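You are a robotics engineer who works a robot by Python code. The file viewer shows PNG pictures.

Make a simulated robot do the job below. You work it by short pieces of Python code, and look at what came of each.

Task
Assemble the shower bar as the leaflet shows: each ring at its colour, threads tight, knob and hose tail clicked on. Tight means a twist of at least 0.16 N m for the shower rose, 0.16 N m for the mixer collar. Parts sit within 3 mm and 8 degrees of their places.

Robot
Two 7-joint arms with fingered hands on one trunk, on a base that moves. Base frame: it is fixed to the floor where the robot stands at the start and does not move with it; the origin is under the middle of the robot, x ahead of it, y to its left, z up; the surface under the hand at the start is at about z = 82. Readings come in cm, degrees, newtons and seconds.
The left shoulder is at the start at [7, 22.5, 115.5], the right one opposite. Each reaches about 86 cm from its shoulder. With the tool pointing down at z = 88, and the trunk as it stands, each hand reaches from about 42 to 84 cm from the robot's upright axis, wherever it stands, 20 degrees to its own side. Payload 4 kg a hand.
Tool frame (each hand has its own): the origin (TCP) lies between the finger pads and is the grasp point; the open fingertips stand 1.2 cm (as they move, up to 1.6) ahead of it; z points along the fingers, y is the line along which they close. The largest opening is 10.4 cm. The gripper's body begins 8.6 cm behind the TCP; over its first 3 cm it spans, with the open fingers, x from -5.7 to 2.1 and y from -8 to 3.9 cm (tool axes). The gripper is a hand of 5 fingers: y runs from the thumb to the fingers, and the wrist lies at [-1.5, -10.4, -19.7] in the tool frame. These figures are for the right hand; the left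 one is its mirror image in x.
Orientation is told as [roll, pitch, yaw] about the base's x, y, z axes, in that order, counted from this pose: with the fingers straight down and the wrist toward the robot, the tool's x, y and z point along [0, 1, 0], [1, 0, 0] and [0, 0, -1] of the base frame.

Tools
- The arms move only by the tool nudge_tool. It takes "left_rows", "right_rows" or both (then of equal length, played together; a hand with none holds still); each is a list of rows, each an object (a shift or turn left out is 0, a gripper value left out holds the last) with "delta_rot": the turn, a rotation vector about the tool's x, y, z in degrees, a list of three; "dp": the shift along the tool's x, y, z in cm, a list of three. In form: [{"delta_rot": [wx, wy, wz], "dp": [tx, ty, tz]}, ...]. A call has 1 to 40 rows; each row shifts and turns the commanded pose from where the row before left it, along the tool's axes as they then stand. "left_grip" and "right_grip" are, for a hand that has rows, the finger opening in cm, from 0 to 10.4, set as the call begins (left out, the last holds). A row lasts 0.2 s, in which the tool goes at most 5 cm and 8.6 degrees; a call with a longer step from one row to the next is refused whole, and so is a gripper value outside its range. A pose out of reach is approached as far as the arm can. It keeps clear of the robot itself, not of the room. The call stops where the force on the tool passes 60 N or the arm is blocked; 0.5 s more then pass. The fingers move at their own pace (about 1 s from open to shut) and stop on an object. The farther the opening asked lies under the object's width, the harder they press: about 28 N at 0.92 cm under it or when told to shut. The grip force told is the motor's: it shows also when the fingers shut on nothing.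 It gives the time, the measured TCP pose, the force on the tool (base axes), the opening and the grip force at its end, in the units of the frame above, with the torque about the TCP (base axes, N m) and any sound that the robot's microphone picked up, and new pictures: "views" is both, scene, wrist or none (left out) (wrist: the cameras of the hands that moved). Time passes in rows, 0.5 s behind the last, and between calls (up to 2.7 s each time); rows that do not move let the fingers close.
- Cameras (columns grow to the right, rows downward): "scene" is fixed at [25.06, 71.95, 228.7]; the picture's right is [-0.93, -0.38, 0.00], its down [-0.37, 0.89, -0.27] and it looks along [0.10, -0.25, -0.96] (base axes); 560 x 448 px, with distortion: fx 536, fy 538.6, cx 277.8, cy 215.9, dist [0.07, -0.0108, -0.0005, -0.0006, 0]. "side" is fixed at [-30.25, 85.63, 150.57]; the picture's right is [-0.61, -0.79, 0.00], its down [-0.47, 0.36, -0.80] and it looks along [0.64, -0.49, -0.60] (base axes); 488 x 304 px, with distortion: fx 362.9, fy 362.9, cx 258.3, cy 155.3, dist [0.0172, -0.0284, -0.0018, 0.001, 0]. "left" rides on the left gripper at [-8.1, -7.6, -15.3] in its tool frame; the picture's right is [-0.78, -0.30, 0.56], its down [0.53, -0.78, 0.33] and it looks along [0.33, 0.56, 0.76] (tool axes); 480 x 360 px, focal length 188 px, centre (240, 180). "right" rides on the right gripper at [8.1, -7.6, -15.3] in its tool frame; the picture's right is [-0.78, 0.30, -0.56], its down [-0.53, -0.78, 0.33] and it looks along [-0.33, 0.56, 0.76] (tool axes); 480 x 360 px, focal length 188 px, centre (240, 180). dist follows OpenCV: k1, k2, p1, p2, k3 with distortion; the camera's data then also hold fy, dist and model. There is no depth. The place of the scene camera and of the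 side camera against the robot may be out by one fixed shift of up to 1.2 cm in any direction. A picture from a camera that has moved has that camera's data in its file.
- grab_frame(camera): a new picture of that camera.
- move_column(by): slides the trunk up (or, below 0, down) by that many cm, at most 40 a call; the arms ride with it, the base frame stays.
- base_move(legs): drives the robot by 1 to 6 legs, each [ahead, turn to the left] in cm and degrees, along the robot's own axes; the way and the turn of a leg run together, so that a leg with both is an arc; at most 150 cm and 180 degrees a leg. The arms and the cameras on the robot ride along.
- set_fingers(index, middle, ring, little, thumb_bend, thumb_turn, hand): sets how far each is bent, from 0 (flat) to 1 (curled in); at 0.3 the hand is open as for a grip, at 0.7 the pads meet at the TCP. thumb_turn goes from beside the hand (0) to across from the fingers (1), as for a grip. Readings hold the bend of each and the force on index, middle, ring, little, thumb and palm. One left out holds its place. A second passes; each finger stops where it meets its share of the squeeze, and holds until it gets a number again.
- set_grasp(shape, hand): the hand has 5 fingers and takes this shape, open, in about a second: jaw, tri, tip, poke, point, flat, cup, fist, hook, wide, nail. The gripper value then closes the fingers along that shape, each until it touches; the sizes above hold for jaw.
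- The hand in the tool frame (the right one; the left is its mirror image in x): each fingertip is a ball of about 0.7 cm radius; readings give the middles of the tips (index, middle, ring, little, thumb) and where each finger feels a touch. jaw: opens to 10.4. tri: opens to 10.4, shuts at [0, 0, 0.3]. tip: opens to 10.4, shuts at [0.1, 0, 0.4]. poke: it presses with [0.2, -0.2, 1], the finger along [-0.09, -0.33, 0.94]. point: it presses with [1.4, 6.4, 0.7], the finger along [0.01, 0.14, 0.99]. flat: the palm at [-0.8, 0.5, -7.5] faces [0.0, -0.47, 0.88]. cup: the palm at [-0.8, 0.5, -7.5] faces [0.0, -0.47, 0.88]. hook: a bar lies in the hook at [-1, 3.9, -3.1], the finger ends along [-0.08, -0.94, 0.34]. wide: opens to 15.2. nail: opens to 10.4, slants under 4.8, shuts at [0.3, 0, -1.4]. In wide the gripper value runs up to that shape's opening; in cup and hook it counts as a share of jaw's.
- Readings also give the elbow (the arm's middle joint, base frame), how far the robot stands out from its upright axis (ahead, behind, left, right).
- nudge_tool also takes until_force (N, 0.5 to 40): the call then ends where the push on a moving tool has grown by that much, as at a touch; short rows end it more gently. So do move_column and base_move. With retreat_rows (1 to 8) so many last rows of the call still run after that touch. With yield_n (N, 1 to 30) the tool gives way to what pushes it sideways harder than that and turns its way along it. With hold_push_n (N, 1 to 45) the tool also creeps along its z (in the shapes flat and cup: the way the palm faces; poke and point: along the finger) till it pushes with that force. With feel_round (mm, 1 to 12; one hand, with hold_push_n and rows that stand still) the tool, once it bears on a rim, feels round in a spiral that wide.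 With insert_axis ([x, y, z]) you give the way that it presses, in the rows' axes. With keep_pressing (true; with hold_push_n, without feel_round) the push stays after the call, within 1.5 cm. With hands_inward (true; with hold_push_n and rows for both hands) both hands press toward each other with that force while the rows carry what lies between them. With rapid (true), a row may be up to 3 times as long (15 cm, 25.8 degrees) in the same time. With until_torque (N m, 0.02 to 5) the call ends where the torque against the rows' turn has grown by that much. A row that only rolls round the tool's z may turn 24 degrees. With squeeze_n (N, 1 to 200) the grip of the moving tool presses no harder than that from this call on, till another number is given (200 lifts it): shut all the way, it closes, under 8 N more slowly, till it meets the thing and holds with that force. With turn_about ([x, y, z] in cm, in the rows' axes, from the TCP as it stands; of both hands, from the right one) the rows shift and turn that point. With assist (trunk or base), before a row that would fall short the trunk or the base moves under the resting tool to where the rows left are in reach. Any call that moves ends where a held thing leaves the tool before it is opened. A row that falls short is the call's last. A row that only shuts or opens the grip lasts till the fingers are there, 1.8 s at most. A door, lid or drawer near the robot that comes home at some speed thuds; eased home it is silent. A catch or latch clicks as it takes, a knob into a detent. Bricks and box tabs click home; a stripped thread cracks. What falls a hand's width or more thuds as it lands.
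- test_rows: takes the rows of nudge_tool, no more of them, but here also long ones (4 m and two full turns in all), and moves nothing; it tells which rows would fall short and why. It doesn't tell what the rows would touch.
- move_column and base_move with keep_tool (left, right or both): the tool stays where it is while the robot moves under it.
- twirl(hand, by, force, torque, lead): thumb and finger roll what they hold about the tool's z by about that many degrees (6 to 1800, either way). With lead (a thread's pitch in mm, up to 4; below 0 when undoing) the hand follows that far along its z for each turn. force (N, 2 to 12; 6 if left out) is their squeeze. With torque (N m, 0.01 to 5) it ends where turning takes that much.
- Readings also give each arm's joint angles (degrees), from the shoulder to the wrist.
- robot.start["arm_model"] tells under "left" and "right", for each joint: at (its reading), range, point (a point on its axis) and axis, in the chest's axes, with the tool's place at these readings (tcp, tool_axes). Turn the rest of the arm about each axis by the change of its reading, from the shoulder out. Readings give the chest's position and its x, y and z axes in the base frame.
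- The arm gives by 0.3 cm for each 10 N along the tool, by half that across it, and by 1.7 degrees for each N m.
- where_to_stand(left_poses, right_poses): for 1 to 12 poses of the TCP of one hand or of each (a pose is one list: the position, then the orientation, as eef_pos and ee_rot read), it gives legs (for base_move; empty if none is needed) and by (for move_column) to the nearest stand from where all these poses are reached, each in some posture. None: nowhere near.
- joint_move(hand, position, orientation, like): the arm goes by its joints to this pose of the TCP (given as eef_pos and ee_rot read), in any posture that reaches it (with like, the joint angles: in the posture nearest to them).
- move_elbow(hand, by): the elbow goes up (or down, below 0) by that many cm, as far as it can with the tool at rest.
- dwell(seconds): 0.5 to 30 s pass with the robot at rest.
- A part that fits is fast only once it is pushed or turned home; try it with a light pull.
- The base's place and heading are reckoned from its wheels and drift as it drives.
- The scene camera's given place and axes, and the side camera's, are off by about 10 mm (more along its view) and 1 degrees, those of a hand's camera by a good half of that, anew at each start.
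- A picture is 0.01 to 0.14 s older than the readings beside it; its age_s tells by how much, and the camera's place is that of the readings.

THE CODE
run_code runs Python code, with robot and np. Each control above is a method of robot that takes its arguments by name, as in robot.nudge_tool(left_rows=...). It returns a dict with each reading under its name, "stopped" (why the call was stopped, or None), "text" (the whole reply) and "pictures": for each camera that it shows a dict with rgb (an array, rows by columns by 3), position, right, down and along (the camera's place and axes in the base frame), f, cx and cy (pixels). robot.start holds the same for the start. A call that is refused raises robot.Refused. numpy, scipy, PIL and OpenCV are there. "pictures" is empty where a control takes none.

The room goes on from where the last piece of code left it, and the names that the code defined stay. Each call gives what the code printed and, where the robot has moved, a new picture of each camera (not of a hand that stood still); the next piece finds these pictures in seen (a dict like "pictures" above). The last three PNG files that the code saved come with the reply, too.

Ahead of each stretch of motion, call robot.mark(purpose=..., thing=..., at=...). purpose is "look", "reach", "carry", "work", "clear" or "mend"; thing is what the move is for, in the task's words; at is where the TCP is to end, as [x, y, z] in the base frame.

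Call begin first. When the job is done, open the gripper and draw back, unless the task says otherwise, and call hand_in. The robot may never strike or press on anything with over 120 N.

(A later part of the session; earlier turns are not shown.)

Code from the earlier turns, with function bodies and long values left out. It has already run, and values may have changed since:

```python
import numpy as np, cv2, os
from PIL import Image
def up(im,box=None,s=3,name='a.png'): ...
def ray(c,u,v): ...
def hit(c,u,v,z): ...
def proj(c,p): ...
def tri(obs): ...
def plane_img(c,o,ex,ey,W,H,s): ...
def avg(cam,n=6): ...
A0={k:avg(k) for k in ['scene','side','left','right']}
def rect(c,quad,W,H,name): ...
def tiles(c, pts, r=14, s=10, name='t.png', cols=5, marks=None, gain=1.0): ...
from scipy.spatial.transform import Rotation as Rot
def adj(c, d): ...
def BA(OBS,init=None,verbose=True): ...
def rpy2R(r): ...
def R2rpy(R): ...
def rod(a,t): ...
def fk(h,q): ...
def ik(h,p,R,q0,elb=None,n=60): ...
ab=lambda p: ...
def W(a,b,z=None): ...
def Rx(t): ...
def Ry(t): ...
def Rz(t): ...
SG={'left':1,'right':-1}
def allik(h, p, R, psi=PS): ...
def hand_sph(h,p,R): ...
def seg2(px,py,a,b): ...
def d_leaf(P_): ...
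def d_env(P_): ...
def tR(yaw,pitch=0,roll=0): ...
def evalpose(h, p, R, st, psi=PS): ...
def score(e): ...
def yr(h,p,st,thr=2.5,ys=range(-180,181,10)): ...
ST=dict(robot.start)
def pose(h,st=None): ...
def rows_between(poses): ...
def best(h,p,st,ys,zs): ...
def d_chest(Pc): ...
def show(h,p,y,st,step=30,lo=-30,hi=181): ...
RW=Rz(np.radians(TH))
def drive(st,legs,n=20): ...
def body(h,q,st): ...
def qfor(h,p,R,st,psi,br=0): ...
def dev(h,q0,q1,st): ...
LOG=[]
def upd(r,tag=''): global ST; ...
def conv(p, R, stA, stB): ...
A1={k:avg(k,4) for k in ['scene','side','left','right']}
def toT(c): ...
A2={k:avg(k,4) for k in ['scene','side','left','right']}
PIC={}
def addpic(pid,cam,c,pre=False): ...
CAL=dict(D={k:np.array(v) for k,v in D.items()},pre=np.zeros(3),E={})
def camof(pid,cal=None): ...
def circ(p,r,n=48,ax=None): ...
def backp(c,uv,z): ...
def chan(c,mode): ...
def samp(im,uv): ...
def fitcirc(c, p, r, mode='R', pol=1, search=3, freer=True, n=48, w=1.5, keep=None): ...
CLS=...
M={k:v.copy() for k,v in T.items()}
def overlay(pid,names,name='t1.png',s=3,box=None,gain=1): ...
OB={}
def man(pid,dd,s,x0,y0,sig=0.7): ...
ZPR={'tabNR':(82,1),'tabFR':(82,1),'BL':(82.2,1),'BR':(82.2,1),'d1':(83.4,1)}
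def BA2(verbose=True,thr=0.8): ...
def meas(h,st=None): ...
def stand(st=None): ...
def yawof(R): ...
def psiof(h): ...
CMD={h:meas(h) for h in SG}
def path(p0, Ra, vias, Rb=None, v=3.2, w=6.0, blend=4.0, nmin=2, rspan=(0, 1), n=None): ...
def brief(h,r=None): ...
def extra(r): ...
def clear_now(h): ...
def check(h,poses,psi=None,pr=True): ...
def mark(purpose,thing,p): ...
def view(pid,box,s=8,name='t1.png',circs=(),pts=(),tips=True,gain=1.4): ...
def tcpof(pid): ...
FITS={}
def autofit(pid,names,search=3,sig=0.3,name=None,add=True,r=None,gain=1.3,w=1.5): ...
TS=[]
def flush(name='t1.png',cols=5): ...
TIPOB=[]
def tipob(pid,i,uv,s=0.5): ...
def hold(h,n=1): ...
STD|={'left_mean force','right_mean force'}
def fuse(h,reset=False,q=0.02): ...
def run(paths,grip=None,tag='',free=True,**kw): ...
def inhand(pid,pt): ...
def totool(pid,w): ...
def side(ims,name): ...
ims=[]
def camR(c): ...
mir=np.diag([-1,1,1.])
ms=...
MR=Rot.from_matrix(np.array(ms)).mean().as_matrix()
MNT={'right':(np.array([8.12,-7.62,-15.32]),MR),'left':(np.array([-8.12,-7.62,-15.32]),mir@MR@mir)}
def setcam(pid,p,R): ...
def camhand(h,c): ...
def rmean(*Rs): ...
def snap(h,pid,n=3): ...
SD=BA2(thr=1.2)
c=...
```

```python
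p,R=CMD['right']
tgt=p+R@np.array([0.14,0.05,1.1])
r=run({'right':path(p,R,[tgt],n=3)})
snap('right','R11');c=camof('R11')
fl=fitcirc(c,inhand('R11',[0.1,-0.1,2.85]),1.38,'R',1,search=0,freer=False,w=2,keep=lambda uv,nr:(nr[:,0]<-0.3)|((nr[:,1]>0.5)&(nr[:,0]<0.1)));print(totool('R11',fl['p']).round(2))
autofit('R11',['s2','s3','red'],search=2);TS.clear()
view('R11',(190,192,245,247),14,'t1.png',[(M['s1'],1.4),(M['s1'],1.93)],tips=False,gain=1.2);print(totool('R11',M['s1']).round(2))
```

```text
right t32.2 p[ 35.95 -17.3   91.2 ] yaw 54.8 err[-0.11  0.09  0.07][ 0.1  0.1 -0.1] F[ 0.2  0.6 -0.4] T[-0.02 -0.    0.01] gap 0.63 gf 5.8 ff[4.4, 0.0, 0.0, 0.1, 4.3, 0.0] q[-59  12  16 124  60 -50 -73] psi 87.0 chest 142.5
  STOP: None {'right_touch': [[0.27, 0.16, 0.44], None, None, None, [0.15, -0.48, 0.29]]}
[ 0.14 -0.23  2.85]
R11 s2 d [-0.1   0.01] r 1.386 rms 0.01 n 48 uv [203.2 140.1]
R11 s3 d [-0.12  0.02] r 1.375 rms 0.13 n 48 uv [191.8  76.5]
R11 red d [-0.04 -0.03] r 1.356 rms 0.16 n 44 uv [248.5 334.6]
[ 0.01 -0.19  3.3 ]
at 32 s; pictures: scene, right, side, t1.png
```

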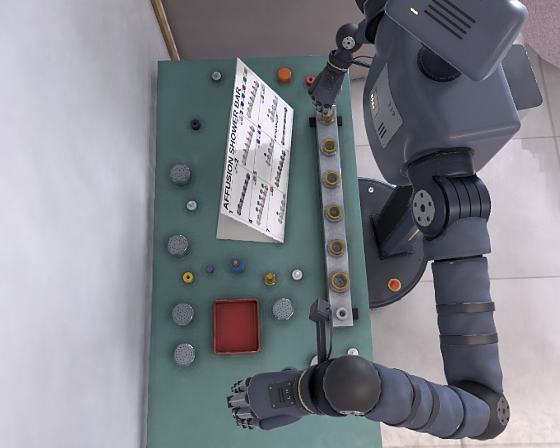

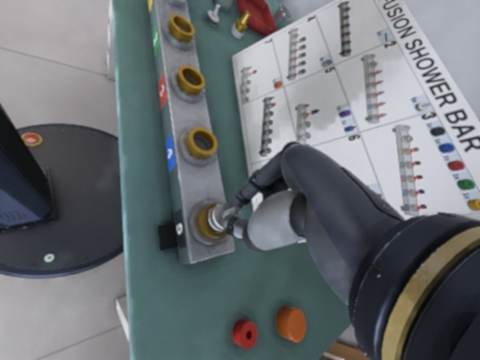

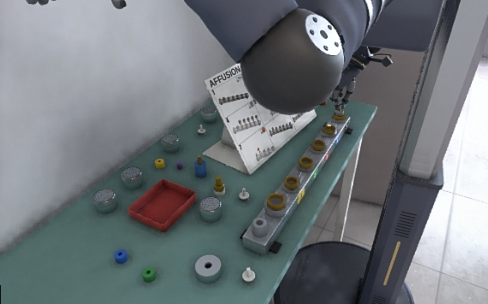

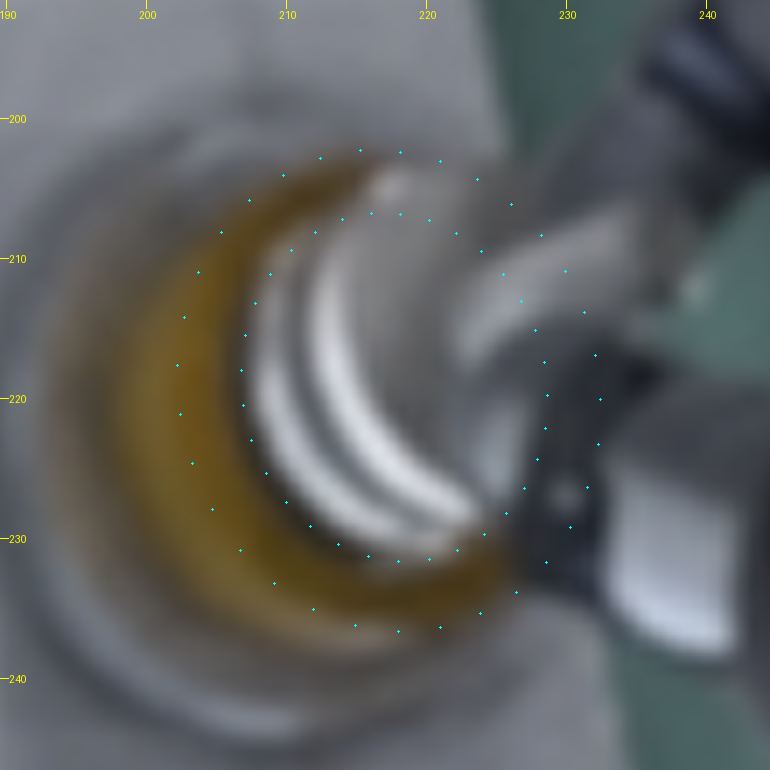

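```python
p,R=CMD['right']
tgt=np.r_[p[:2],89.1]+R@np.array([0,-0.02,0])
r=run({'right':path(p,R,[tgt],n=7)},until_force=2.5)
snap('right','R12')
view('R12',(195,182,260,247),12,'t1.png',[(M['s1'],1.4),(M['s1'],1.93)],tips=False,gain=1.4)
```

```text
right t34.1 p[ 36.12 -17.22  89.16] yaw 54.8 err[0.11 0.15 0.06][ 0.1  0.  -0.1] F[ 0.1 -0.3  1.6] T[ 0.01  0.   -0.01] gap 0.62 gf 6.1 ff[6.4, 0.0, 0.0, 0.1, 5.0, 0.1] q[-57  12  14 120  61 -48 -75] psi 87.0 chest 142.6
  STOP: None {'right_touch': [[0.2, 0.38, 0.5], None, None, None, [0.16, -0.66, 0.32]]}
at 34 s; pictures: scene, right, side, t1.png
```

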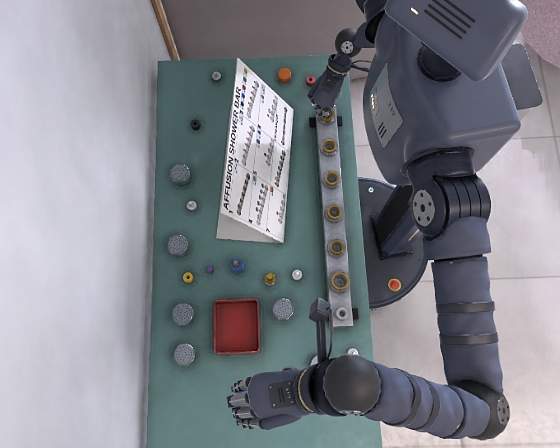

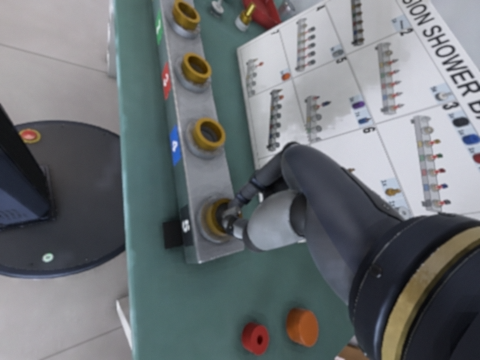

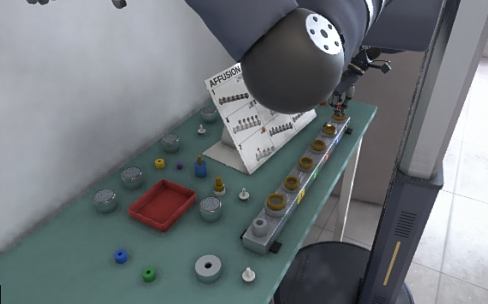

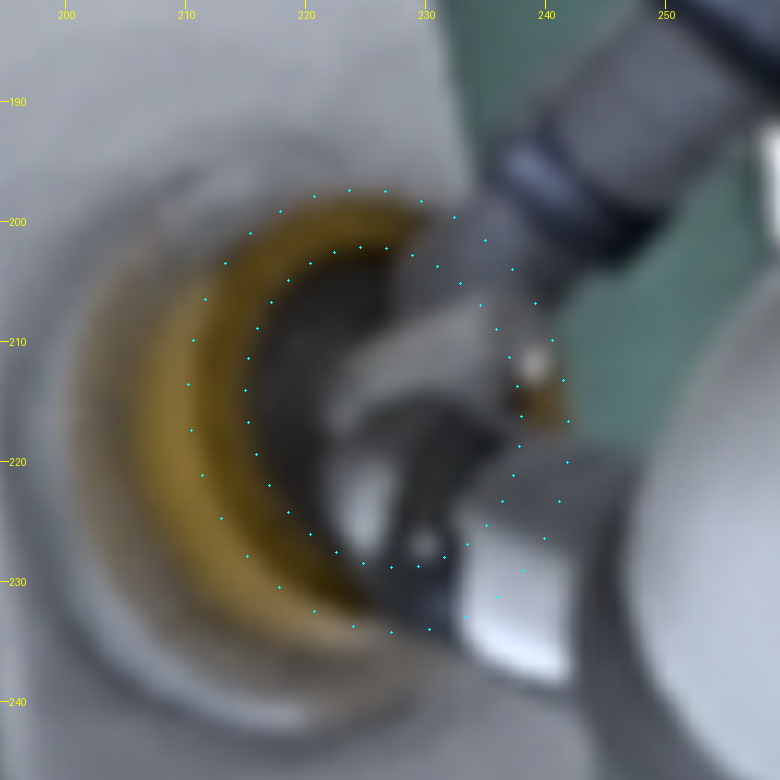

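```python
p,R=CMD['right']
mark('clear','valve',p+[0,0,3])
r=run({'right':[CMD['right'],(p+[0,0,0.1],R),(p+[0,0,0.15],R)]},grip=2.2)
p,R=CMD['right']
Rg=tR(45);tgt=np.r_[M['d1'][:2],88.0]-Rg@np.array([0.1,-0.1,0])
ps=path(p,R,[np.r_[p[:2],94],[43,-32,94],[60,-35,92],tgt+[0,0,1.5],tgt],Rg,v=3.5);ck=check('right',ps)
if ck[0]>2 and ck[1]>3:
    mark('reach','valve',tgt-[0,0,3])
    r=run({'right':ps},grip=2.4)
    snap('right','R13');autofit('R13',['d1','black'],search=3);flush()
```

```text
right t34.9 p[ 36.18 -17.2   89.27] yaw 54.8 err[0.14 0.12 0.  ][ 0.1  0.  -0.1] F[-0.3 -0.6  0.9] T[ 0.02 -0.02  0.03] gap 1.29 gf 0.1 ff[2.0, 0.0, 0.1, 0.0, 1.4, 0.0] q[-58  12  14 120  61 -48 -75] psi 87.0 chest 142.6
  STOP: None {'right_touch': [[0.39, 1.06, 1.13], None, None, None, [-0.61, -1.54, 1.03]]}
check right 16 rows; hand 4.2 arm 12.4 | every row is in reach
right t38.7 p[ 69.32 -33.81  88.03] yaw 44.9 err[ 0.03 -0.08  0.03][-0.4 -0.1 -0.1] F[-0.9  0.1  0.1] T[-0.01  0.    0.  ] gap 2.51 gf 0.0 ff[0.0, 0.0, 0.1, 0.1, 0.0, 0.1] q[  0  36   9  68  72 -60 -70] psi 49.0 chest 142.63
R13 d1 d [ 0.12 -0.03] r 1.42 rms 0.15 n 43 uv [212.  219.1]
R13 black d [ 0.13 -0.07] r 1.329 rms 0.15 n 43 uv [215.9 104.6]
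at 39 s; pictures: scene, right, side, t1.png
```

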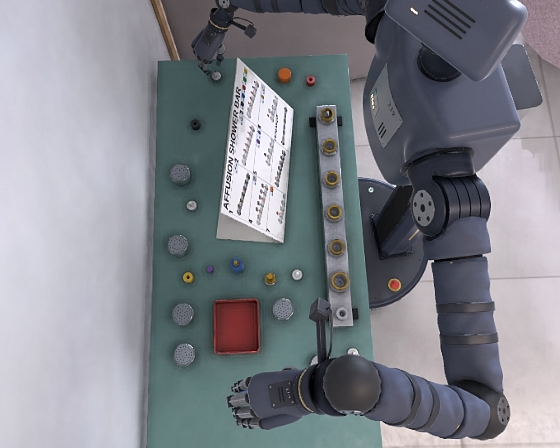

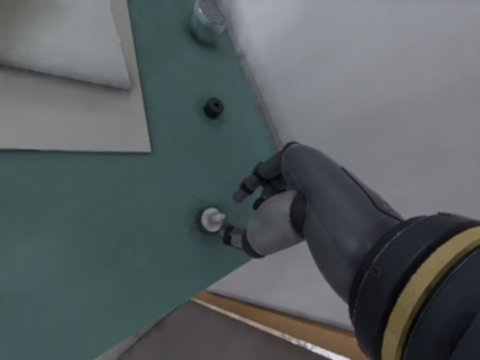

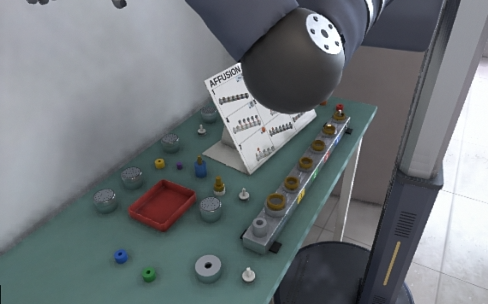

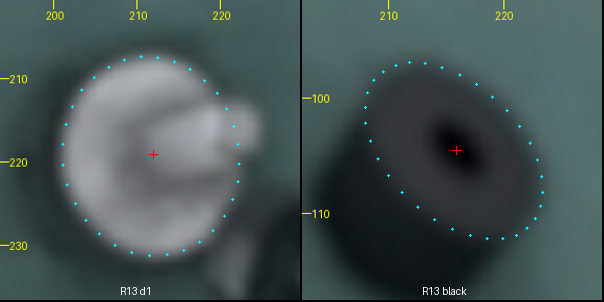

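```python
ZPR['s1']=(88.16,0.07)
SD=BA2(thr=1.5)
for k in ['V1','d1','s1','s2','s3','knob','red','black','tabNR']: print(k,M[k].round(2),SD[k].round(2))
def target_from(pid,h,w,tool,Rg=None,z=None):
    # commanded position that brings tool point 'tool' (x,y) over world point w, given the offset true-commanded at picture pid
    pt,Rt=tcpof(pid);pc,Rc=PIC[pid]['cmd'];Rg=Rc if Rg is None else Rg;Rtrue=Rt@Rc.T@Rg
    t=np.array(w,float)-Rtrue@np.array(tool,float);return t-(pt-pc)+(CMD[h][0]-pc)*0
pv=backp(camof('R13'),OB[('R13','d1')][0],M['d1'][2])[0]
tgt=target_from('R13','right',pv,[0.1,-0.12,1.75]);print(pv,tgt)
mark('reach','valve',tgt)
r=run({'right':path(*CMD['right'],[tgt],n=4)},grip=1.9)
snap('right','R14');autofit('R14',['d1'],search=1.5);flush('t2.png');print(totool('R14',FITS[('R14','d1')]['p']).round(2),ST['right_fingertips'])
view('R14',(195,175,265,245),10,'t1.png',[(pv,1.41)])
```

```text
cost 102.6 n 266
scene [ 0.97  0.04 -3.    0.99 -0.37 -0.64] [0.6  0.55 0.36 0.2  0.22 0.12]
side [ 0.81  0.39 -1.52  0.33 -1.05 -0.57] [0.41 0.37 0.38 0.19 0.2  0.2 ]
left [-0.48  0.11  0.87 -0.1  -0.02 -0.02] [0.19 0.19 0.18 0.16 0.16 0.15]
right [ 0.26  0.35 -0.58  0.13  0.86 -0.74] [0.06 0.05 0.11 0.09 0.16 0.1 ]
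pre [0.32 0.15 0.91]
bad [('R1', 'V1', [0.8, -1.6]), ('R1', 'barFR', [2.0, -0.3])]
V1 [ 69.06 -33.73  85.58] [0.1  0.07 0.11]
d1 [ 69.06 -33.73  83.41] [0.1  0.07 0.12]
s1 [ 35.75 -17.44  88.11] [0.08 0.06 0.06]
s2 [35.61 -7.42 88.11] [0.08 0.06 0.06]
s3 [35.47  2.6  88.11] [0.09 0.08 0.06]
knob [ 47.84 -33.46  84.25] [0.08 0.05 0.13]
red [ 39.81 -31.48  83.78] [0.08 0.06 0.1 ]
black [ 75.39 -17.56  83.78] [0.12 0.09 0.1 ]
tabNR [ 27.75 -41.02  82.26] [0.14 0.17 0.25]
[ 69.06795688 -33.73092981  83.41419551] [ 69.29588568 -33.71790693  85.14600978]
right t39.8 p[ 69.21 -33.74  85.16] yaw 44.9 err[-0.09 -0.02  0.01][-0.1 -0.  -0. ] F[0.3 0.4 1. ] T[0.   0.01 0.  ] gap 1.72 gf 0.0 ff[0.1, 0.1, 0.0, 0.1, 0.1, 0.0] q[  3  34   8  61  72 -58 -75] psi 47.0 chest 142.62
R14 d1 d [-0.02 -0.14] r 1.448 rms 0.16 n 31 uv [224.7 216.5]
[ 0.03 -0.23  1.77] [[0.13, 1.6, 0.46], [-0.82, -0.32, -4.76], [-2.51, -0.72, -5.62], [-3.64, -0.82, -6.31], [-0.07, -1.72, 0.35]]
at 40 s; pictures: scene, right, side, t2.png, t1.png
```

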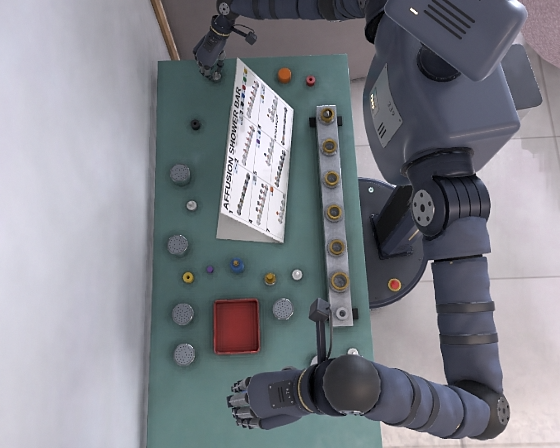

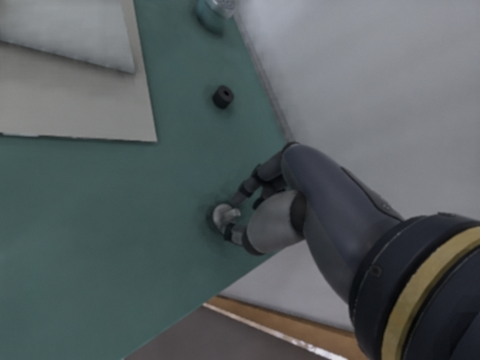

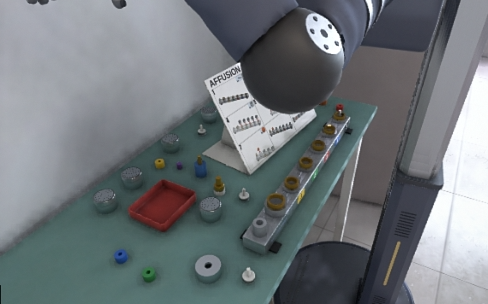

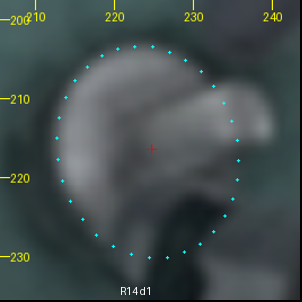

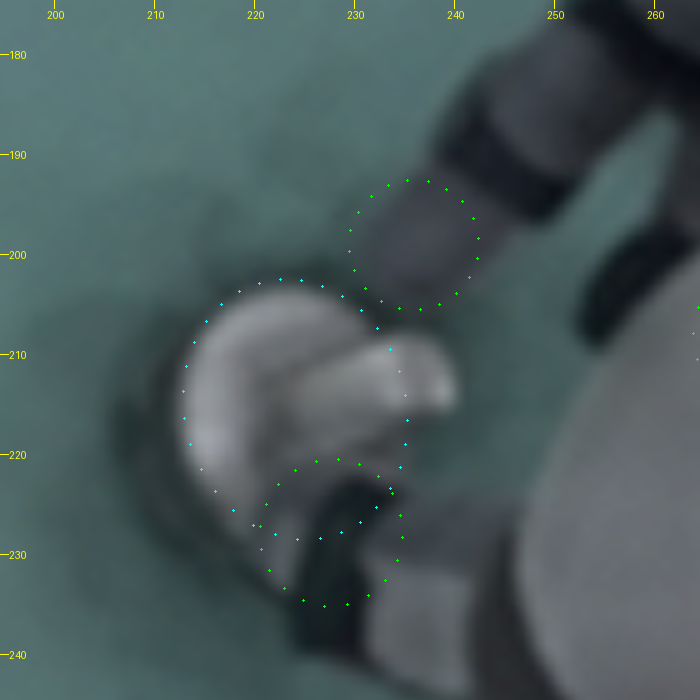

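```python
def touchmid(h):
    t=ST.get(h+'_touch');return None if not t or t[0] is None or t[4] is None else (np.array(t[0])+np.array(t[4]))/2
def grip(h,sq=6,n=5,g=0):
    for k in [h+'_touch']: ST.pop(k,None)
    r=run({h:hold(h,n)},grip=g,squeeze_n=sq);return r
r=grip('right');tm=touchmid('right');print(tm)
if tm is not None and 0.45<ST['right_finger_gap']<0.9:
    p,R=CMD['right'];Rg=tR(70)
    tgt=np.r_[M['s2'][:2],91.65]-Rg@np.array([tm[0],tm[1],0])
    ps=path(p,R,[np.r_[p[:2],91],[57,-35,93],[41,-30,94.5],[36,-13,94],tgt+[0,0,1.5],tgt],Rg,v=3.2,rspan=(0.2,0.95));ck=check('right',ps)
    if ck[0]>2:
        mark('carry','valve',tgt-[0,0,2.2])
        r=run({'right':ps});snap('right','R15')
        autofit('R15',['s1','s3','s4'],search=2);flush('t2.png')
        view('R15',(190,192,245,247),14,'t1.png',[(M['s2'],1.4),(M['s2'],1.93)],tips=False,gain=1.2)
```

```text
right t41.7 p[ 69.21 -33.74  85.2 ] yaw 44.9 err[-0.05 -0.01  0.05][-0.1 -0.  -0. ] F[-0.1  0.5  0.6] T[-0.01 -0.    0.01] gap 0.02 gf 5.4 ff[7.0, 0.1, 0.0, 0.0, 7.0, 0.0] q[  3  34   8  61  72 -58 -75] psi 47.0 chest 142.62
  STOP: None {'right_touch': [[0.08, 0.04, 0.34], None, None, None, [0.03, -0.84, 0.45]]}
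[ 0.055 -0.4    0.395]
at 42 s; pictures: scene, right, side
```

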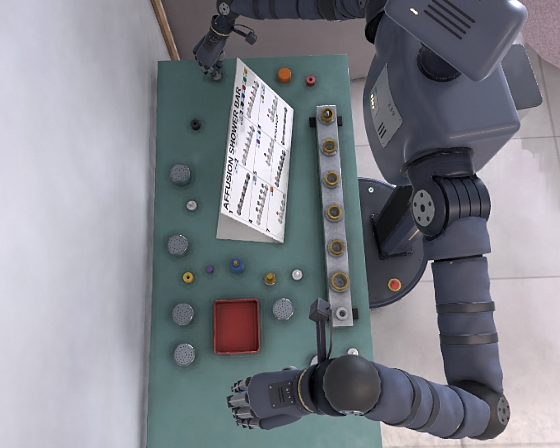

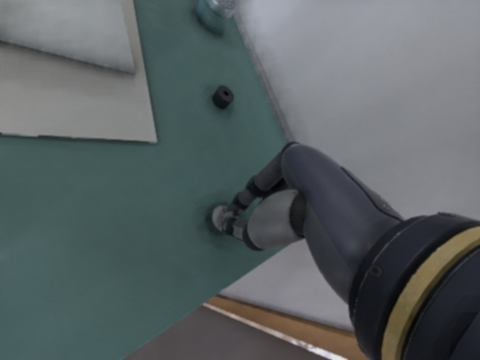

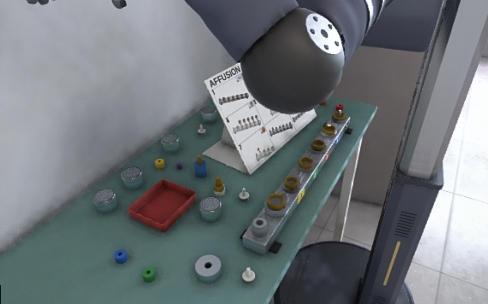

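```python
snap('right','R15');print(ST['right_fingertips'],ST['right_bend'])
a=view('R15',(200,180,260,240),11,None,[(M['d1'],1.41)],gain=2)
b=view('R9',(200,180,260,240),11,None,[],gain=2);side([a,b],'t1.png')
print([ (t,l['right_bend'],l['right_finger_gap']) for t,l in LOG[-8:]])
```

```text
[[0.2, 0.36, 0.43], [-0.86, -0.27, -5.64], [-2.58, -0.62, -6.34], [-3.63, -0.56, -6.95], [-0.01, -1.26, 0.47]] [0.67, 0.99, 1.0, 1.0, 0.68, 1.0]
[('', [0.69, 0.97, 0.99, 1.0, 0.66, 1.0], 0.65), ('', [0.69, 1.0, 1.0, 1.0, 0.66, 1.0], 0.63), ('', [0.69, 1.0, 1.0, 1.0, 0.66, 1.0], 0.63), ('', [0.7, 1.0, 1.0, 1.0, 0.66, 1.0], 0.62), ('', [0.69, 1.0, 1.0, 1.0, 0.64, 1.0], 1.29), ('', [0.6, 0.93, 0.95, 0.96, 0.61, 1.0], 2.51), ('', [0.62, 0.93, 0.95, 0.96, 0.63, 1.0], 1.72), ('', [0.67, 0.99, 1.0, 1.0, 0.68, 1.0], 0.02)]
at 42 s; pictures: t1.png
```

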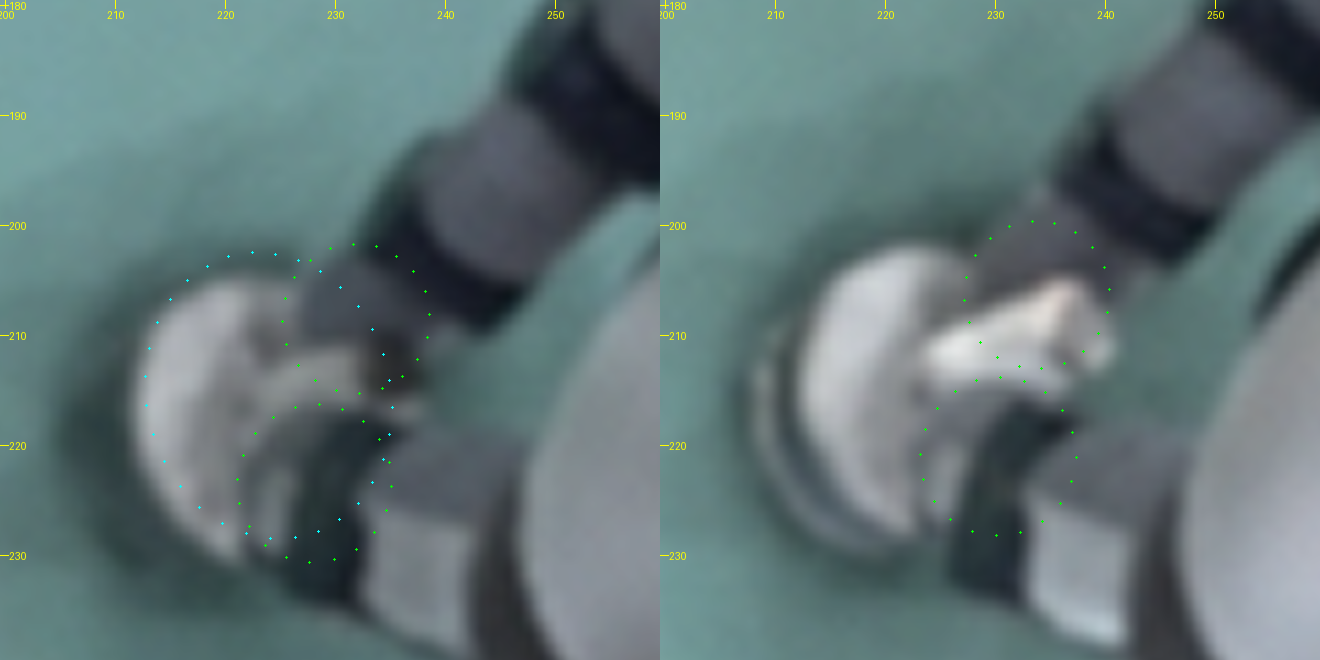

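```python
p,R=CMD['right'];Rg=tR(70)
tgt=np.r_[M['s2'][:2],91.9]-Rg@np.array([0.05,-0.25,0])
ps=path(p,R,[np.r_[p[:2],91],[57,-35,93],[41,-30,94.5],[36,-13,94],tgt+[0,0,1.5],tgt],Rg,v=3.2,rspan=(0.2,0.95));ck=check('right',ps)
if ck[0]>2:
    mark('carry','valve',tgt-[0,0,2.4])
    r=run({'right':ps});snap('right','R16');print(r['right_fingertips'])
    autofit('R16',['s1','s3','s4'],search=2);flush('t2.png')
    side([view('R16',(190,192,245,247),13,None,[(M['s2'],1.4),(M['s2'],1.93)],tips=False,gain=1.2),view('R10',(190,192,245,247),13,None,[],tips=False,gain=1.2)],'t1.png')
```

```text
check right 21 rows; hand 3.6 arm 9.6 | every row is in reach
right t46.4 p[35.65 -7.11 91.94] yaw 69.7 err[-0.09  0.09  0.04][ 0.1  0.1 -0.3] F[ 0.7  0.  -0.9] T[ 0.02 -0.01  0.  ] gap 0.02 gf 6.1 ff[7.4, 0.0, 0.0, 0.1, 7.3, 0.0] q[-53  14  -3 129  41 -54 -64] psi 41.0 chest 142.63
  STOP: None {'right_touch': [[0.11, 0.1, 0.52], None, None, None, [0.1, -0.76, 0.28]]}
[[0.02, 0.5, 0.36], [-0.9, -0.16, -5.79], [-2.55, -0.36, -6.56], [-3.67, -0.46, -7.07], [0.09, -1.14, 0.28]]
R16 s1 d [-0.03 -0.04] r 1.418 rms 0.15 n 40 uv [209.7 326.7]
R16 s3 d [-0.11 -0.02] r 1.371 rms 0.01 n 48 uv [219.2 147.7]
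R16 s4 d [-0.13 -0.02] r 1.355 rms 0.13 n 48 uv [222.1  94.4]
at 46 s; pictures: scene, right, side, t2.png, t1.png
```

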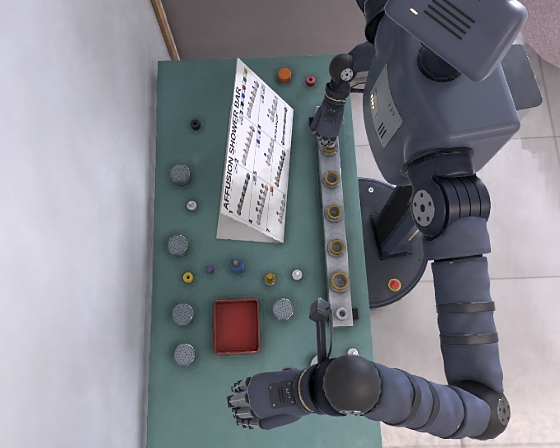

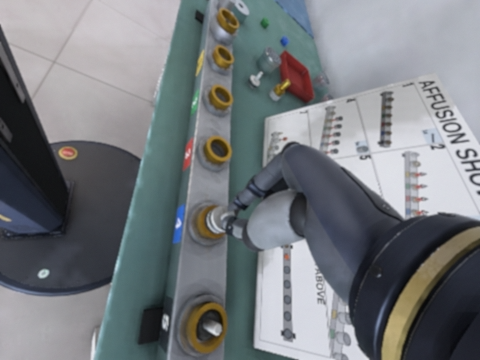

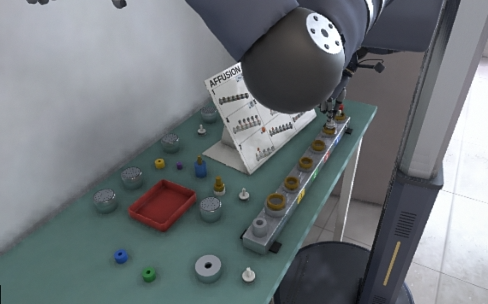

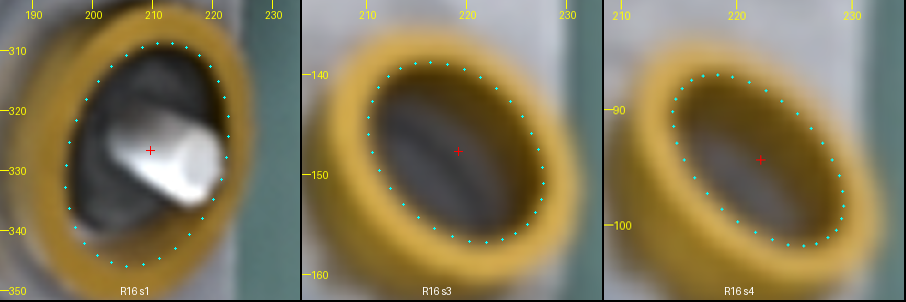

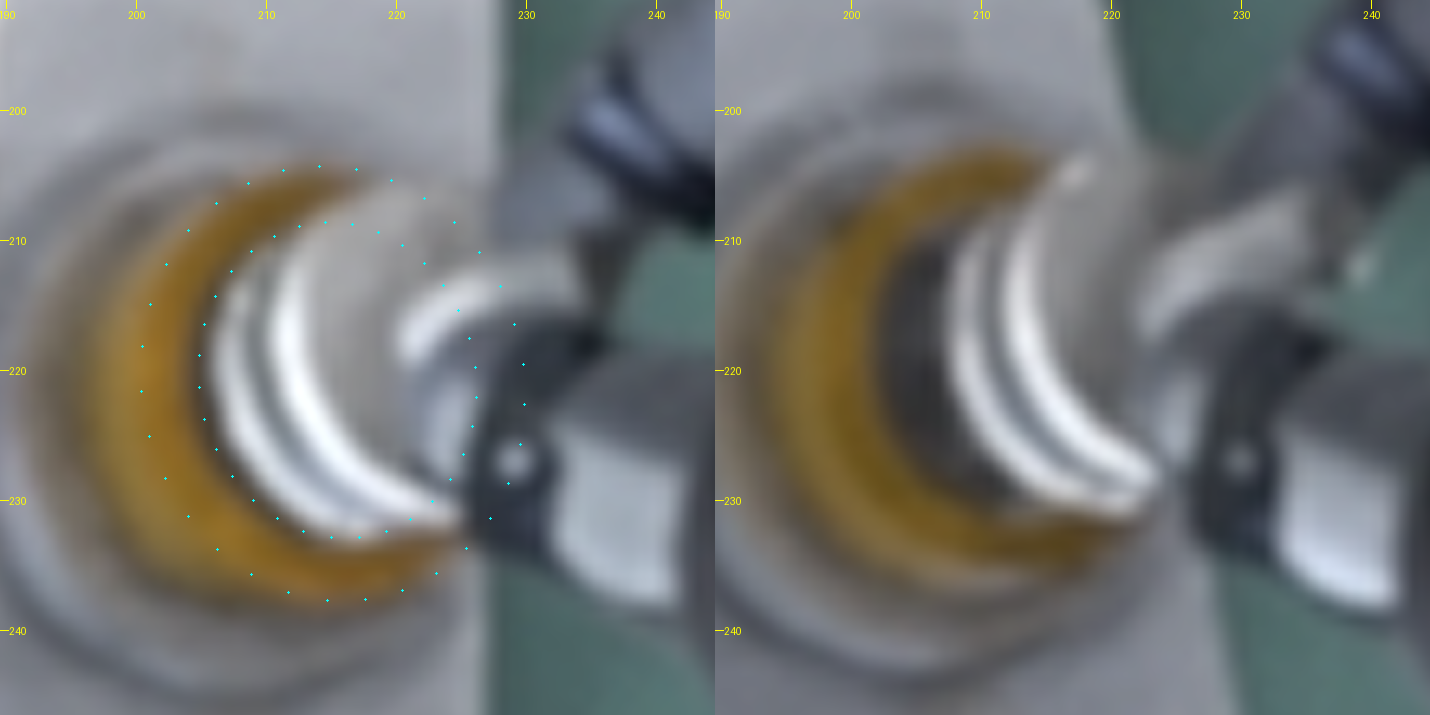

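```python
def nearkeep(h,lo=-0.3):
    s=-SG[h]
    return lambda uv,nr:(s*nr[:,0]<lo)|((nr[:,1]>0.5)&(s*nr[:,0]<0.1))
def rimfit(pid,zt,r=1.38,guess=(0.1,-0.2),mode='R',pol=1,w=2):
    h=PIC[pid]['cam'];c=camof(pid);f=fitcirc(c,inhand(pid,[guess[0],guess[1],zt]),r,mode,pol,search=0,freer=False,w=w,keep=nearkeep(h));return totool(pid,f['p']),f
OB.pop(('R16','s1'));autofit('R16',['s5','mix'],search=2);TS.clear();OB.pop(('R16','mix'))
SD=BA2(verbose=False)
c=camof('R16')
f=fitcirc(c,M['s2'],1.4,'yel',-1,search=0,freer=False,keep=lambda uv,nr:(nr[:,0]<-0.4));print('arc',totool('R16',f['p']).round(2),f['n'])
print('map',totool('R16',M['s2']).round(2))
v,fl=rimfit('R16',3.0,guess=(0.1,-0.35));print('valve',v.round(2),fl['n'],'first was',rimfit('R11',3.0)[0].round(2),'socket then',totool('R11',M['s1']).round(2))
```

```text
R16 s5 d [-0.15 -0.04] r 1.317 rms 0.14 n 48 uv [224.3  53.8]
R16 mix d [-0.12 -0.02] r 2.26 rms 0.29 n 32 uv [229.3  17.6]
arc [ 0.05 -0.34  3.88] 17
map [ 0.04 -0.32  3.88]
valve [ 0.16 -0.49  3.  ] 18 first was [ 0.09 -0.21  3.  ] socket then [ 0.16 -0.35  3.07]
at 46 s; pictures: none, as the robot has not moved
```

```python
def insert(h,dxy,z1,z2,uf=2.5,step=0.35):
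    p,R=CMD[h];q=p+R@np.array([dxy[0],dxy[1],0]);ps=[(p,R)]
    ps+=[(np.r_[(p+0.7*(q-p))[:2],p[2]+0.4*(z1-p[2])],R),(np.r_[q[:2],z1],R)]
    n=max(1,int(np.ceil((z1-z2)/step)));ps+=[(np.r_[q[:2],z],R) for z in np.linspace(z1,z2,n+1)[1:]]
    return run({h:ps},until_force=uf)
r=insert('right',(-0.12,0.19),91.5,89.45)
snap('right','R17')
view('R17',(195,182,260,247),12,'t1.png',[(M['s2'],1.4),(M['s2'],1.93)],tips=False,gain=1.4)
```

```text
right t47.8 p[36.02 -7.07 91.3 ] yaw 69.7 err[ 0.17 -0.08  1.85][ 0.   0.  -0.1] F[ 0.7  0.5 -0.1] T[ 0.   -0.02 -0.02] gap 0.02 gf 6.2 ff[6.9, 0.0, 0.0, 0.0, 7.0, 0.0] q[-52  14  -3 127  41 -54 -65] psi 39.0 chest 142.37
  STOP: stopped in row 5 (right hand): the force on the tool changed by as much as was asked; the commanded pose now lies on the row's line, as far along as the tool got {'right_touch': [[0.14, 0.2, 0.44], None, None, None, [0.09, -0.72, 0.29]], 'stopped in row 5 (right hand)': "the force on the tool changed by as much as was asked; the commanded pose now lies on the row's line, as far along as the tool got"}
at 48 s; pictures: scene, right, side, t1.png
```

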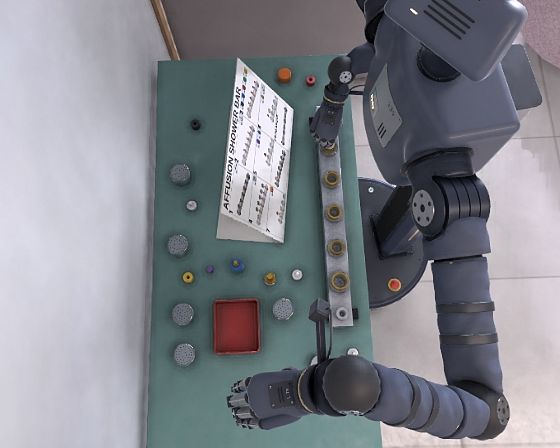

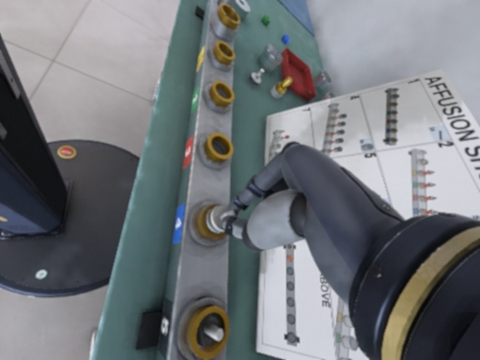

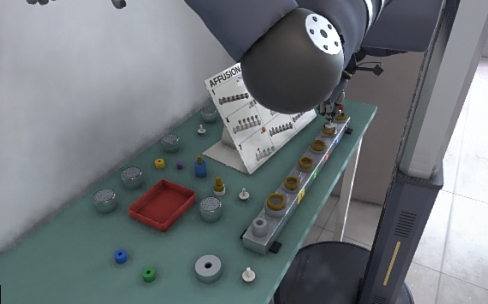

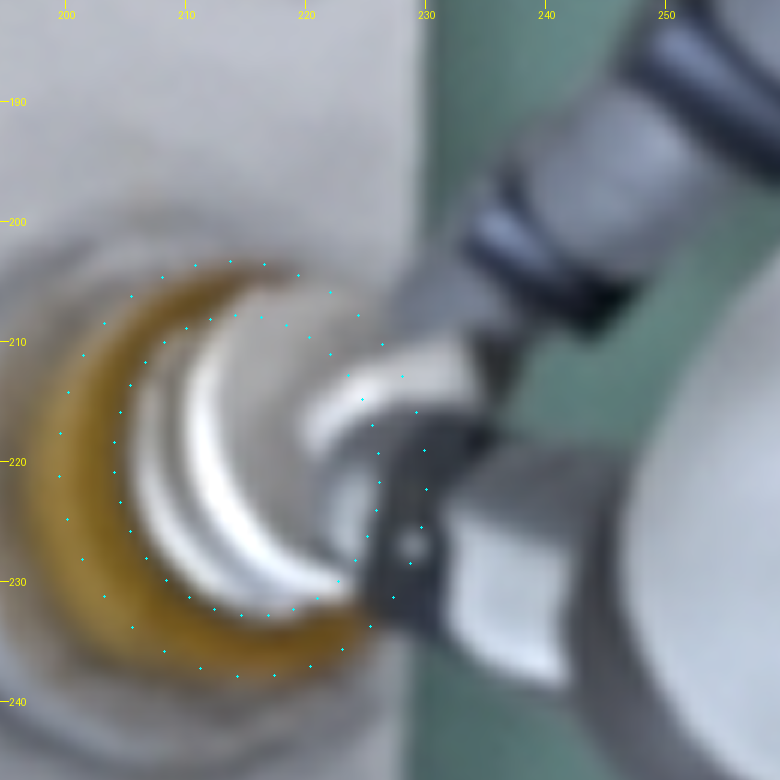

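```python
CLS['sock']=(1.39,'R',-1)
autofit('R17',['s3','s4','s5'],search=2.5)
for pid in ['R16','R17']:
    f=fitcirc(camof(pid),M['s1'],1.42,'R',-1,search=2,freer=False,keep=lambda uv,nr:(nr[:,1]<0.3)|(nr[:,0]<-0.7));OB[(pid,'s1')]=(f['uv'],0.4);print(f['uv'],f['n'])
TS.clear()
SD=BA2(verbose=False);print(CAL['E']['R17'].round(2),CAL['E']['R16'].round(2),tcpof('R17')[0].round(2),tcpof('R16')[0].round(2),tcpof('R11')[0].round(2))
for pid,s,g in [('R11','s1',(0.1,-0.2)),('R16','s2',(0.15,-0.45)),('R17','s2',(0.15,-0.45))]:
    print(pid,'socket',totool(pid,M[s]).round(2),'valve',rimfit(pid,3.05,guess=g)[0].round(2))
side([view(pid,(196,198,240,242),14,None,[(M[s],1.4),(M[s],1.93)],tips=False,gain=1.2) for pid,s in [('R11','s1'),('R17','s2')]],'t1.png')
```

```text
R17 s3 d [0.13 0.09] r 1.383 rms 0.02 n 48 uv [220.4 145.1]
R17 s4 d [0.12 0.16] r 1.367 rms 0.14 n 48 uv [223.2  90.7]
R17 s5 d [0.14 0.25] r 1.33 rms 0.14 n 48 uv [225.3  49.7]
[209.6563792  326.62132721] 28
[210.9547976  331.02471409] 29
[-0.04  0.01 -0.08 -0.02  0.02  0.01] [ 0.06 -0.    0.02  0.02 -0.02 -0.03] [36.01 -7.02 91.21] [35.75 -7.14 92.  ] [ 36.08 -17.26  91.2 ]
R11 socket [ 0.13 -0.33  3.1 ] valve [ 0.08 -0.18  3.05]
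R16 socket [ 0.01 -0.31  3.89] valve [ 0.14 -0.46  3.05]
R17 socket [ 0.21 -0.51  3.1 ] valve [ 0.19 -0.48  3.05]
at 48 s; pictures: t1.png
```

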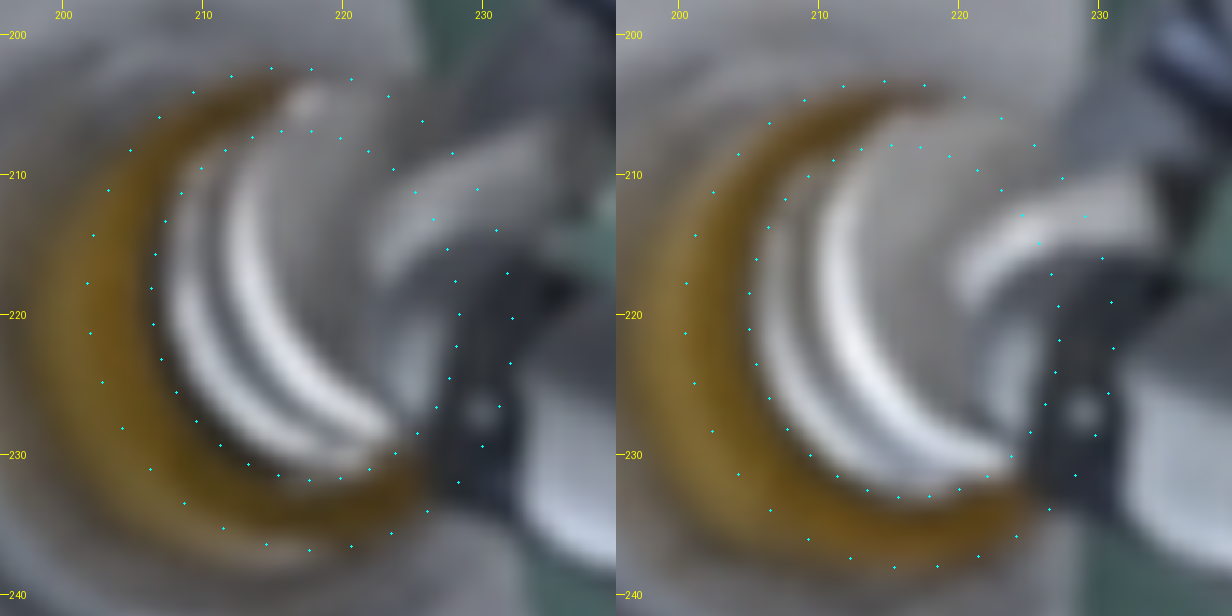

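```python
def brief(h,r=None):
    p,R=meas(h);d=Rot.from_matrix(R@CMD[h][1].T).as_rotvec(degrees=True)
    print(f"{h} t{ST['time']} p{p.round(2)} yaw {yawof(R):.1f} err{(p-CMD[h][0]).round(2)}{d.round(1)} F{(RW.T@np.array(ST[h+'_ft_force'])).round(1)} T{(RW.T@np.array(ST[h+'_torque'])).round(2)} gap {ST[h+'_finger_gap']} gf {ST[h+'_grasp_force']} ff{ST[h+'_finger forces']} q{np.round(ST[h+'_joint angles']).astype(int)} psi {psiof(h)} chest {ST['chest position'][2]}")
def extra(r):
    e={k:v for k,v in r.items() if k not in STD and k!='pictures' and not k.startswith('stopped')}
    if r.get('stopped') or e: print('   ',(r.get('stopped') or '')[:150],e)
CMD['right']=(tcpof('R17')[0],CMD['right'][1])
r=insert('right',(-0.05,0.12),91.2,89.45)
snap('right','R18')
view('R18',(195,182,260,247),12,'t1.png',[(M['s2'],1.4),(M['s2'],1.93)],tips=False,gain=1.4)
```

```text
right t49.7 p[36.03 -6.84 89.65] yaw 69.7 err[-0.07  0.09  0.2 ][0.1 0.1 0. ] F[ 0.1 -1.2  0.3] T[-0.03  0.03  0.  ] gap 0.02 gf 5.7 ff[6.1, 0.1, 0.0, 0.1, 7.9, 0.0] q[-50  15  -4 124  42 -52 -66] psi 39.0 chest 142.59
     {'right_touch': [[0.18, 0.07, 0.26], None, None, None, [0.12, -0.71, 0.41]]}
at 50 s; pictures: scene, right, side, t1.png
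```

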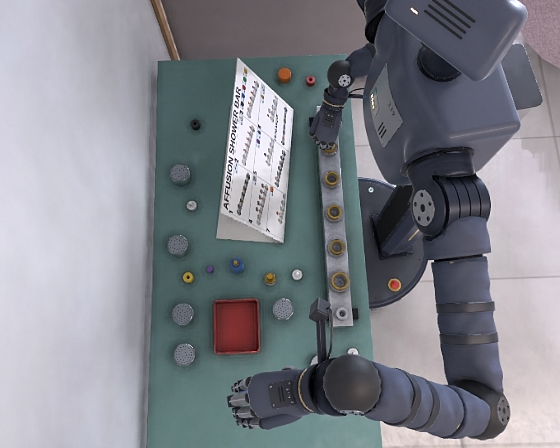

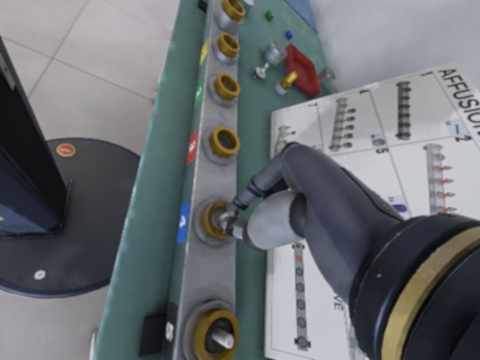

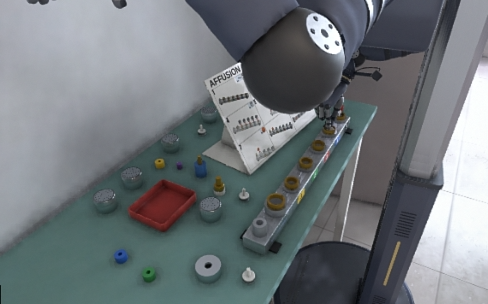

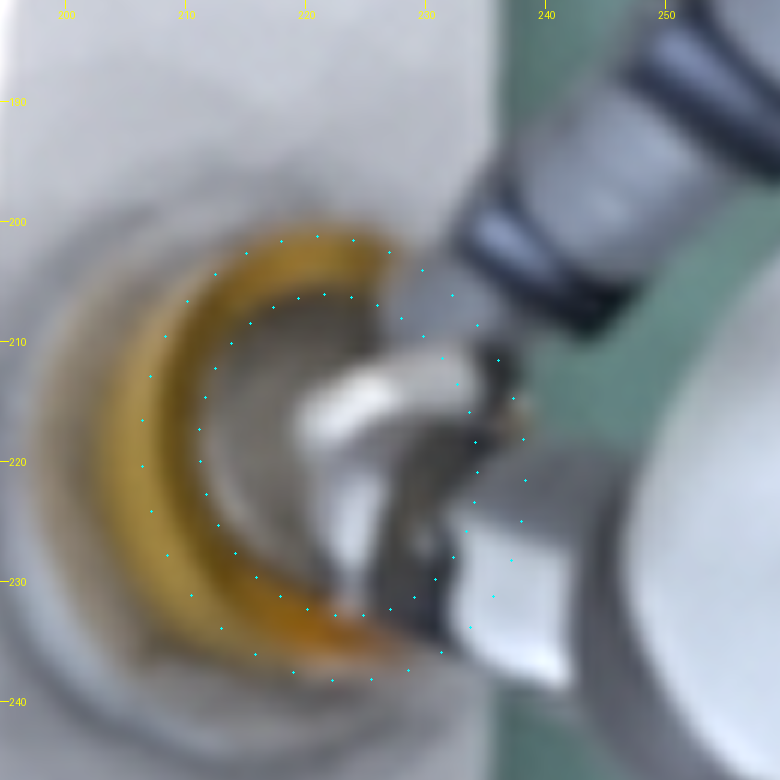

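```python
print(M['BR'].round(1),M['BL'].round(1),M['TR'].round(1),M['TL'].round(1),M['tabFR'].round(1),M['d3'].round(2),M['R1'].round(2),M['black'].round(2))
c=camof('R1')
up(A1['right']['rgb'],(160,20,280,180),7,'t1.png')
for uv in [(192,139),(200,146),(208,152)]: print('floor',backp(c,uv,0).round(1))
for pid,uvs in [('R13',[(221,15),(250,85),(272,142)]),('L2',[(300,168),(380,130),(440,102)])]:
    print(pid,backp(camof(pid),uvs,82.2).round(1))
c=camof('R13');print('wedge',backp(c,[(131,89),(151,152)],82.4).round(1))
LF=dict(o=M['BR'][:2].copy(),t=(M['BL']-M['BR'])[:2]/np.linalg.norm((M['BL']-M['BR'])[:2]),L=42.1)
st=stand();print(np.round(st,1))
for y,z in [(100,133),(105,133),(100,130)]: show('right',np.r_[M['d3'][:2],85.15],y,st[:3]+(z,),step=12,lo=84,hi=133)
```

```text
[ 45.5 -22.2  82.4] [49.8 19.8 82.5] [ 60.5 -23.6 108.5] [ 64.9  18.2 108.3] [ 87.5 -40.2  82. ] [76.05  8.07 83.38] [79.13 -1.01 86.25] [ 75.43 -17.59  83.74]
floor [[ 90.1 -47.4   0. ]]
floor [[ 88.9 -55.2  -0. ]]
floor [[ 88.5 -62.9  -0. ]]
R13 [[ 86.8   7.   82.2]
 [ 87.3 -10.6  82.2]
 [ 87.3 -23.5  82.2]]
L2 [[85.6 59.2 82.2]
 [86.1 29.4 82.2]
 [86.3 12.6 82.2]]
wedge [[ 64.4 -15.7  82.4]
 [ 64.7 -24.2  82.4]]
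[ 18.2   5.3   9.  142.6]
right [76.   8.1 85.2] 100 (np.float64(18.226739366284676), np.float64(5.3385833395694435), 8.964240504714724, 133) d 59.6 hand 3.2 q4 50
   psi 84 arm 0.9 self 10.0 [ 60  19 -87] 41 | neg [111 -52 -77] pos [-69  52 103] [ 57 -20 117]
   psi 96 arm 2.6 self 10.2 [ 66  18 -99] 41 | neg [124 -48 -80] pos [-56  48 100] [ 59 -20 120]
   psi 108 arm 3.4 self 10.2 [  71   17 -112] 35 | neg [138 -44 -85] pos [-42  44  95] [ 60 -19 122]
   psi 120 arm 3.4 self 9.9 [  75   15 -124] 22 | neg [154 -41 -92] pos [-26  41  88] [ 60 -18 124]
   psi 132 arm 3.4 self 9.5 [  79   12 -136] 11 | neg [171 -39 -99] pos [-9 39 81] [ 61 -16 125]
right [76.   8.1 85.2] 105 (np.float64(18.226739366284676), np.float64(5.3385833395694435), 8.964240504714724, 133) d 60.4 hand 2.4 q4 46
   psi 84 arm 1.2 self 9.5 [ 61  17 -87] 39 | neg [113 -56 -84] pos [-67  56  96] [ 58 -19 117]
   psi 96 arm 2.5 self 9.7 [ 66  16 -99] 39 | neg [126 -52 -87] pos [-54  52  93] [ 59 -19 119]
   psi 108 arm 2.5 self 9.7 [  70   15 -112] 35 | neg [140 -48 -91] pos [-40  48  89] [ 60 -18 121]
   psi 120 arm 2.5 self 9.5 [  74   13 -124] 23 | neg [154 -46 -96] pos [-26  46  84] [ 60 -17 123]
   psi 132 arm 2.5 self 9.2 [  78   10 -136] 11 | neg [ 170  -44 -103] pos [-10  44  77] [ 61 -15 125]
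right [76.   8.1 85.2] 100 (np.float64(18.226739366284676), np.float64(5.3385833395694435), 8.964240504714724, 130) d 58.3 hand 3.2 q4 57
   psi 84 arm 0.3 self 10.7 [ 63  22 -87] 44 | neg [109 -53 -72] pos [-71  53 108] [ 58 -22 116]
   psi 96 arm 2.1 self 10.9 [ 69  21 -99] 44 | neg [122 -48 -75] pos [-58  48 105] [ 59 -21 118]
   psi 108 arm 3.4 self 10.9 [  74   20 -112] 34 | neg [136 -43 -80] pos [-44  43 100] [ 60 -20 121]
   psi 120 arm 3.4 self 10.6 [  79   17 -124] 22 | neg [152 -40 -88] pos [-28  40  92] [ 61 -19 123]
   psi 132 arm 3.4 self 10.1 [  84   14 -136] 10 | neg [169 -38 -96] pos [-11  38  84] [ 61 -17 125]
at 50 s; pictures: t1.png
```

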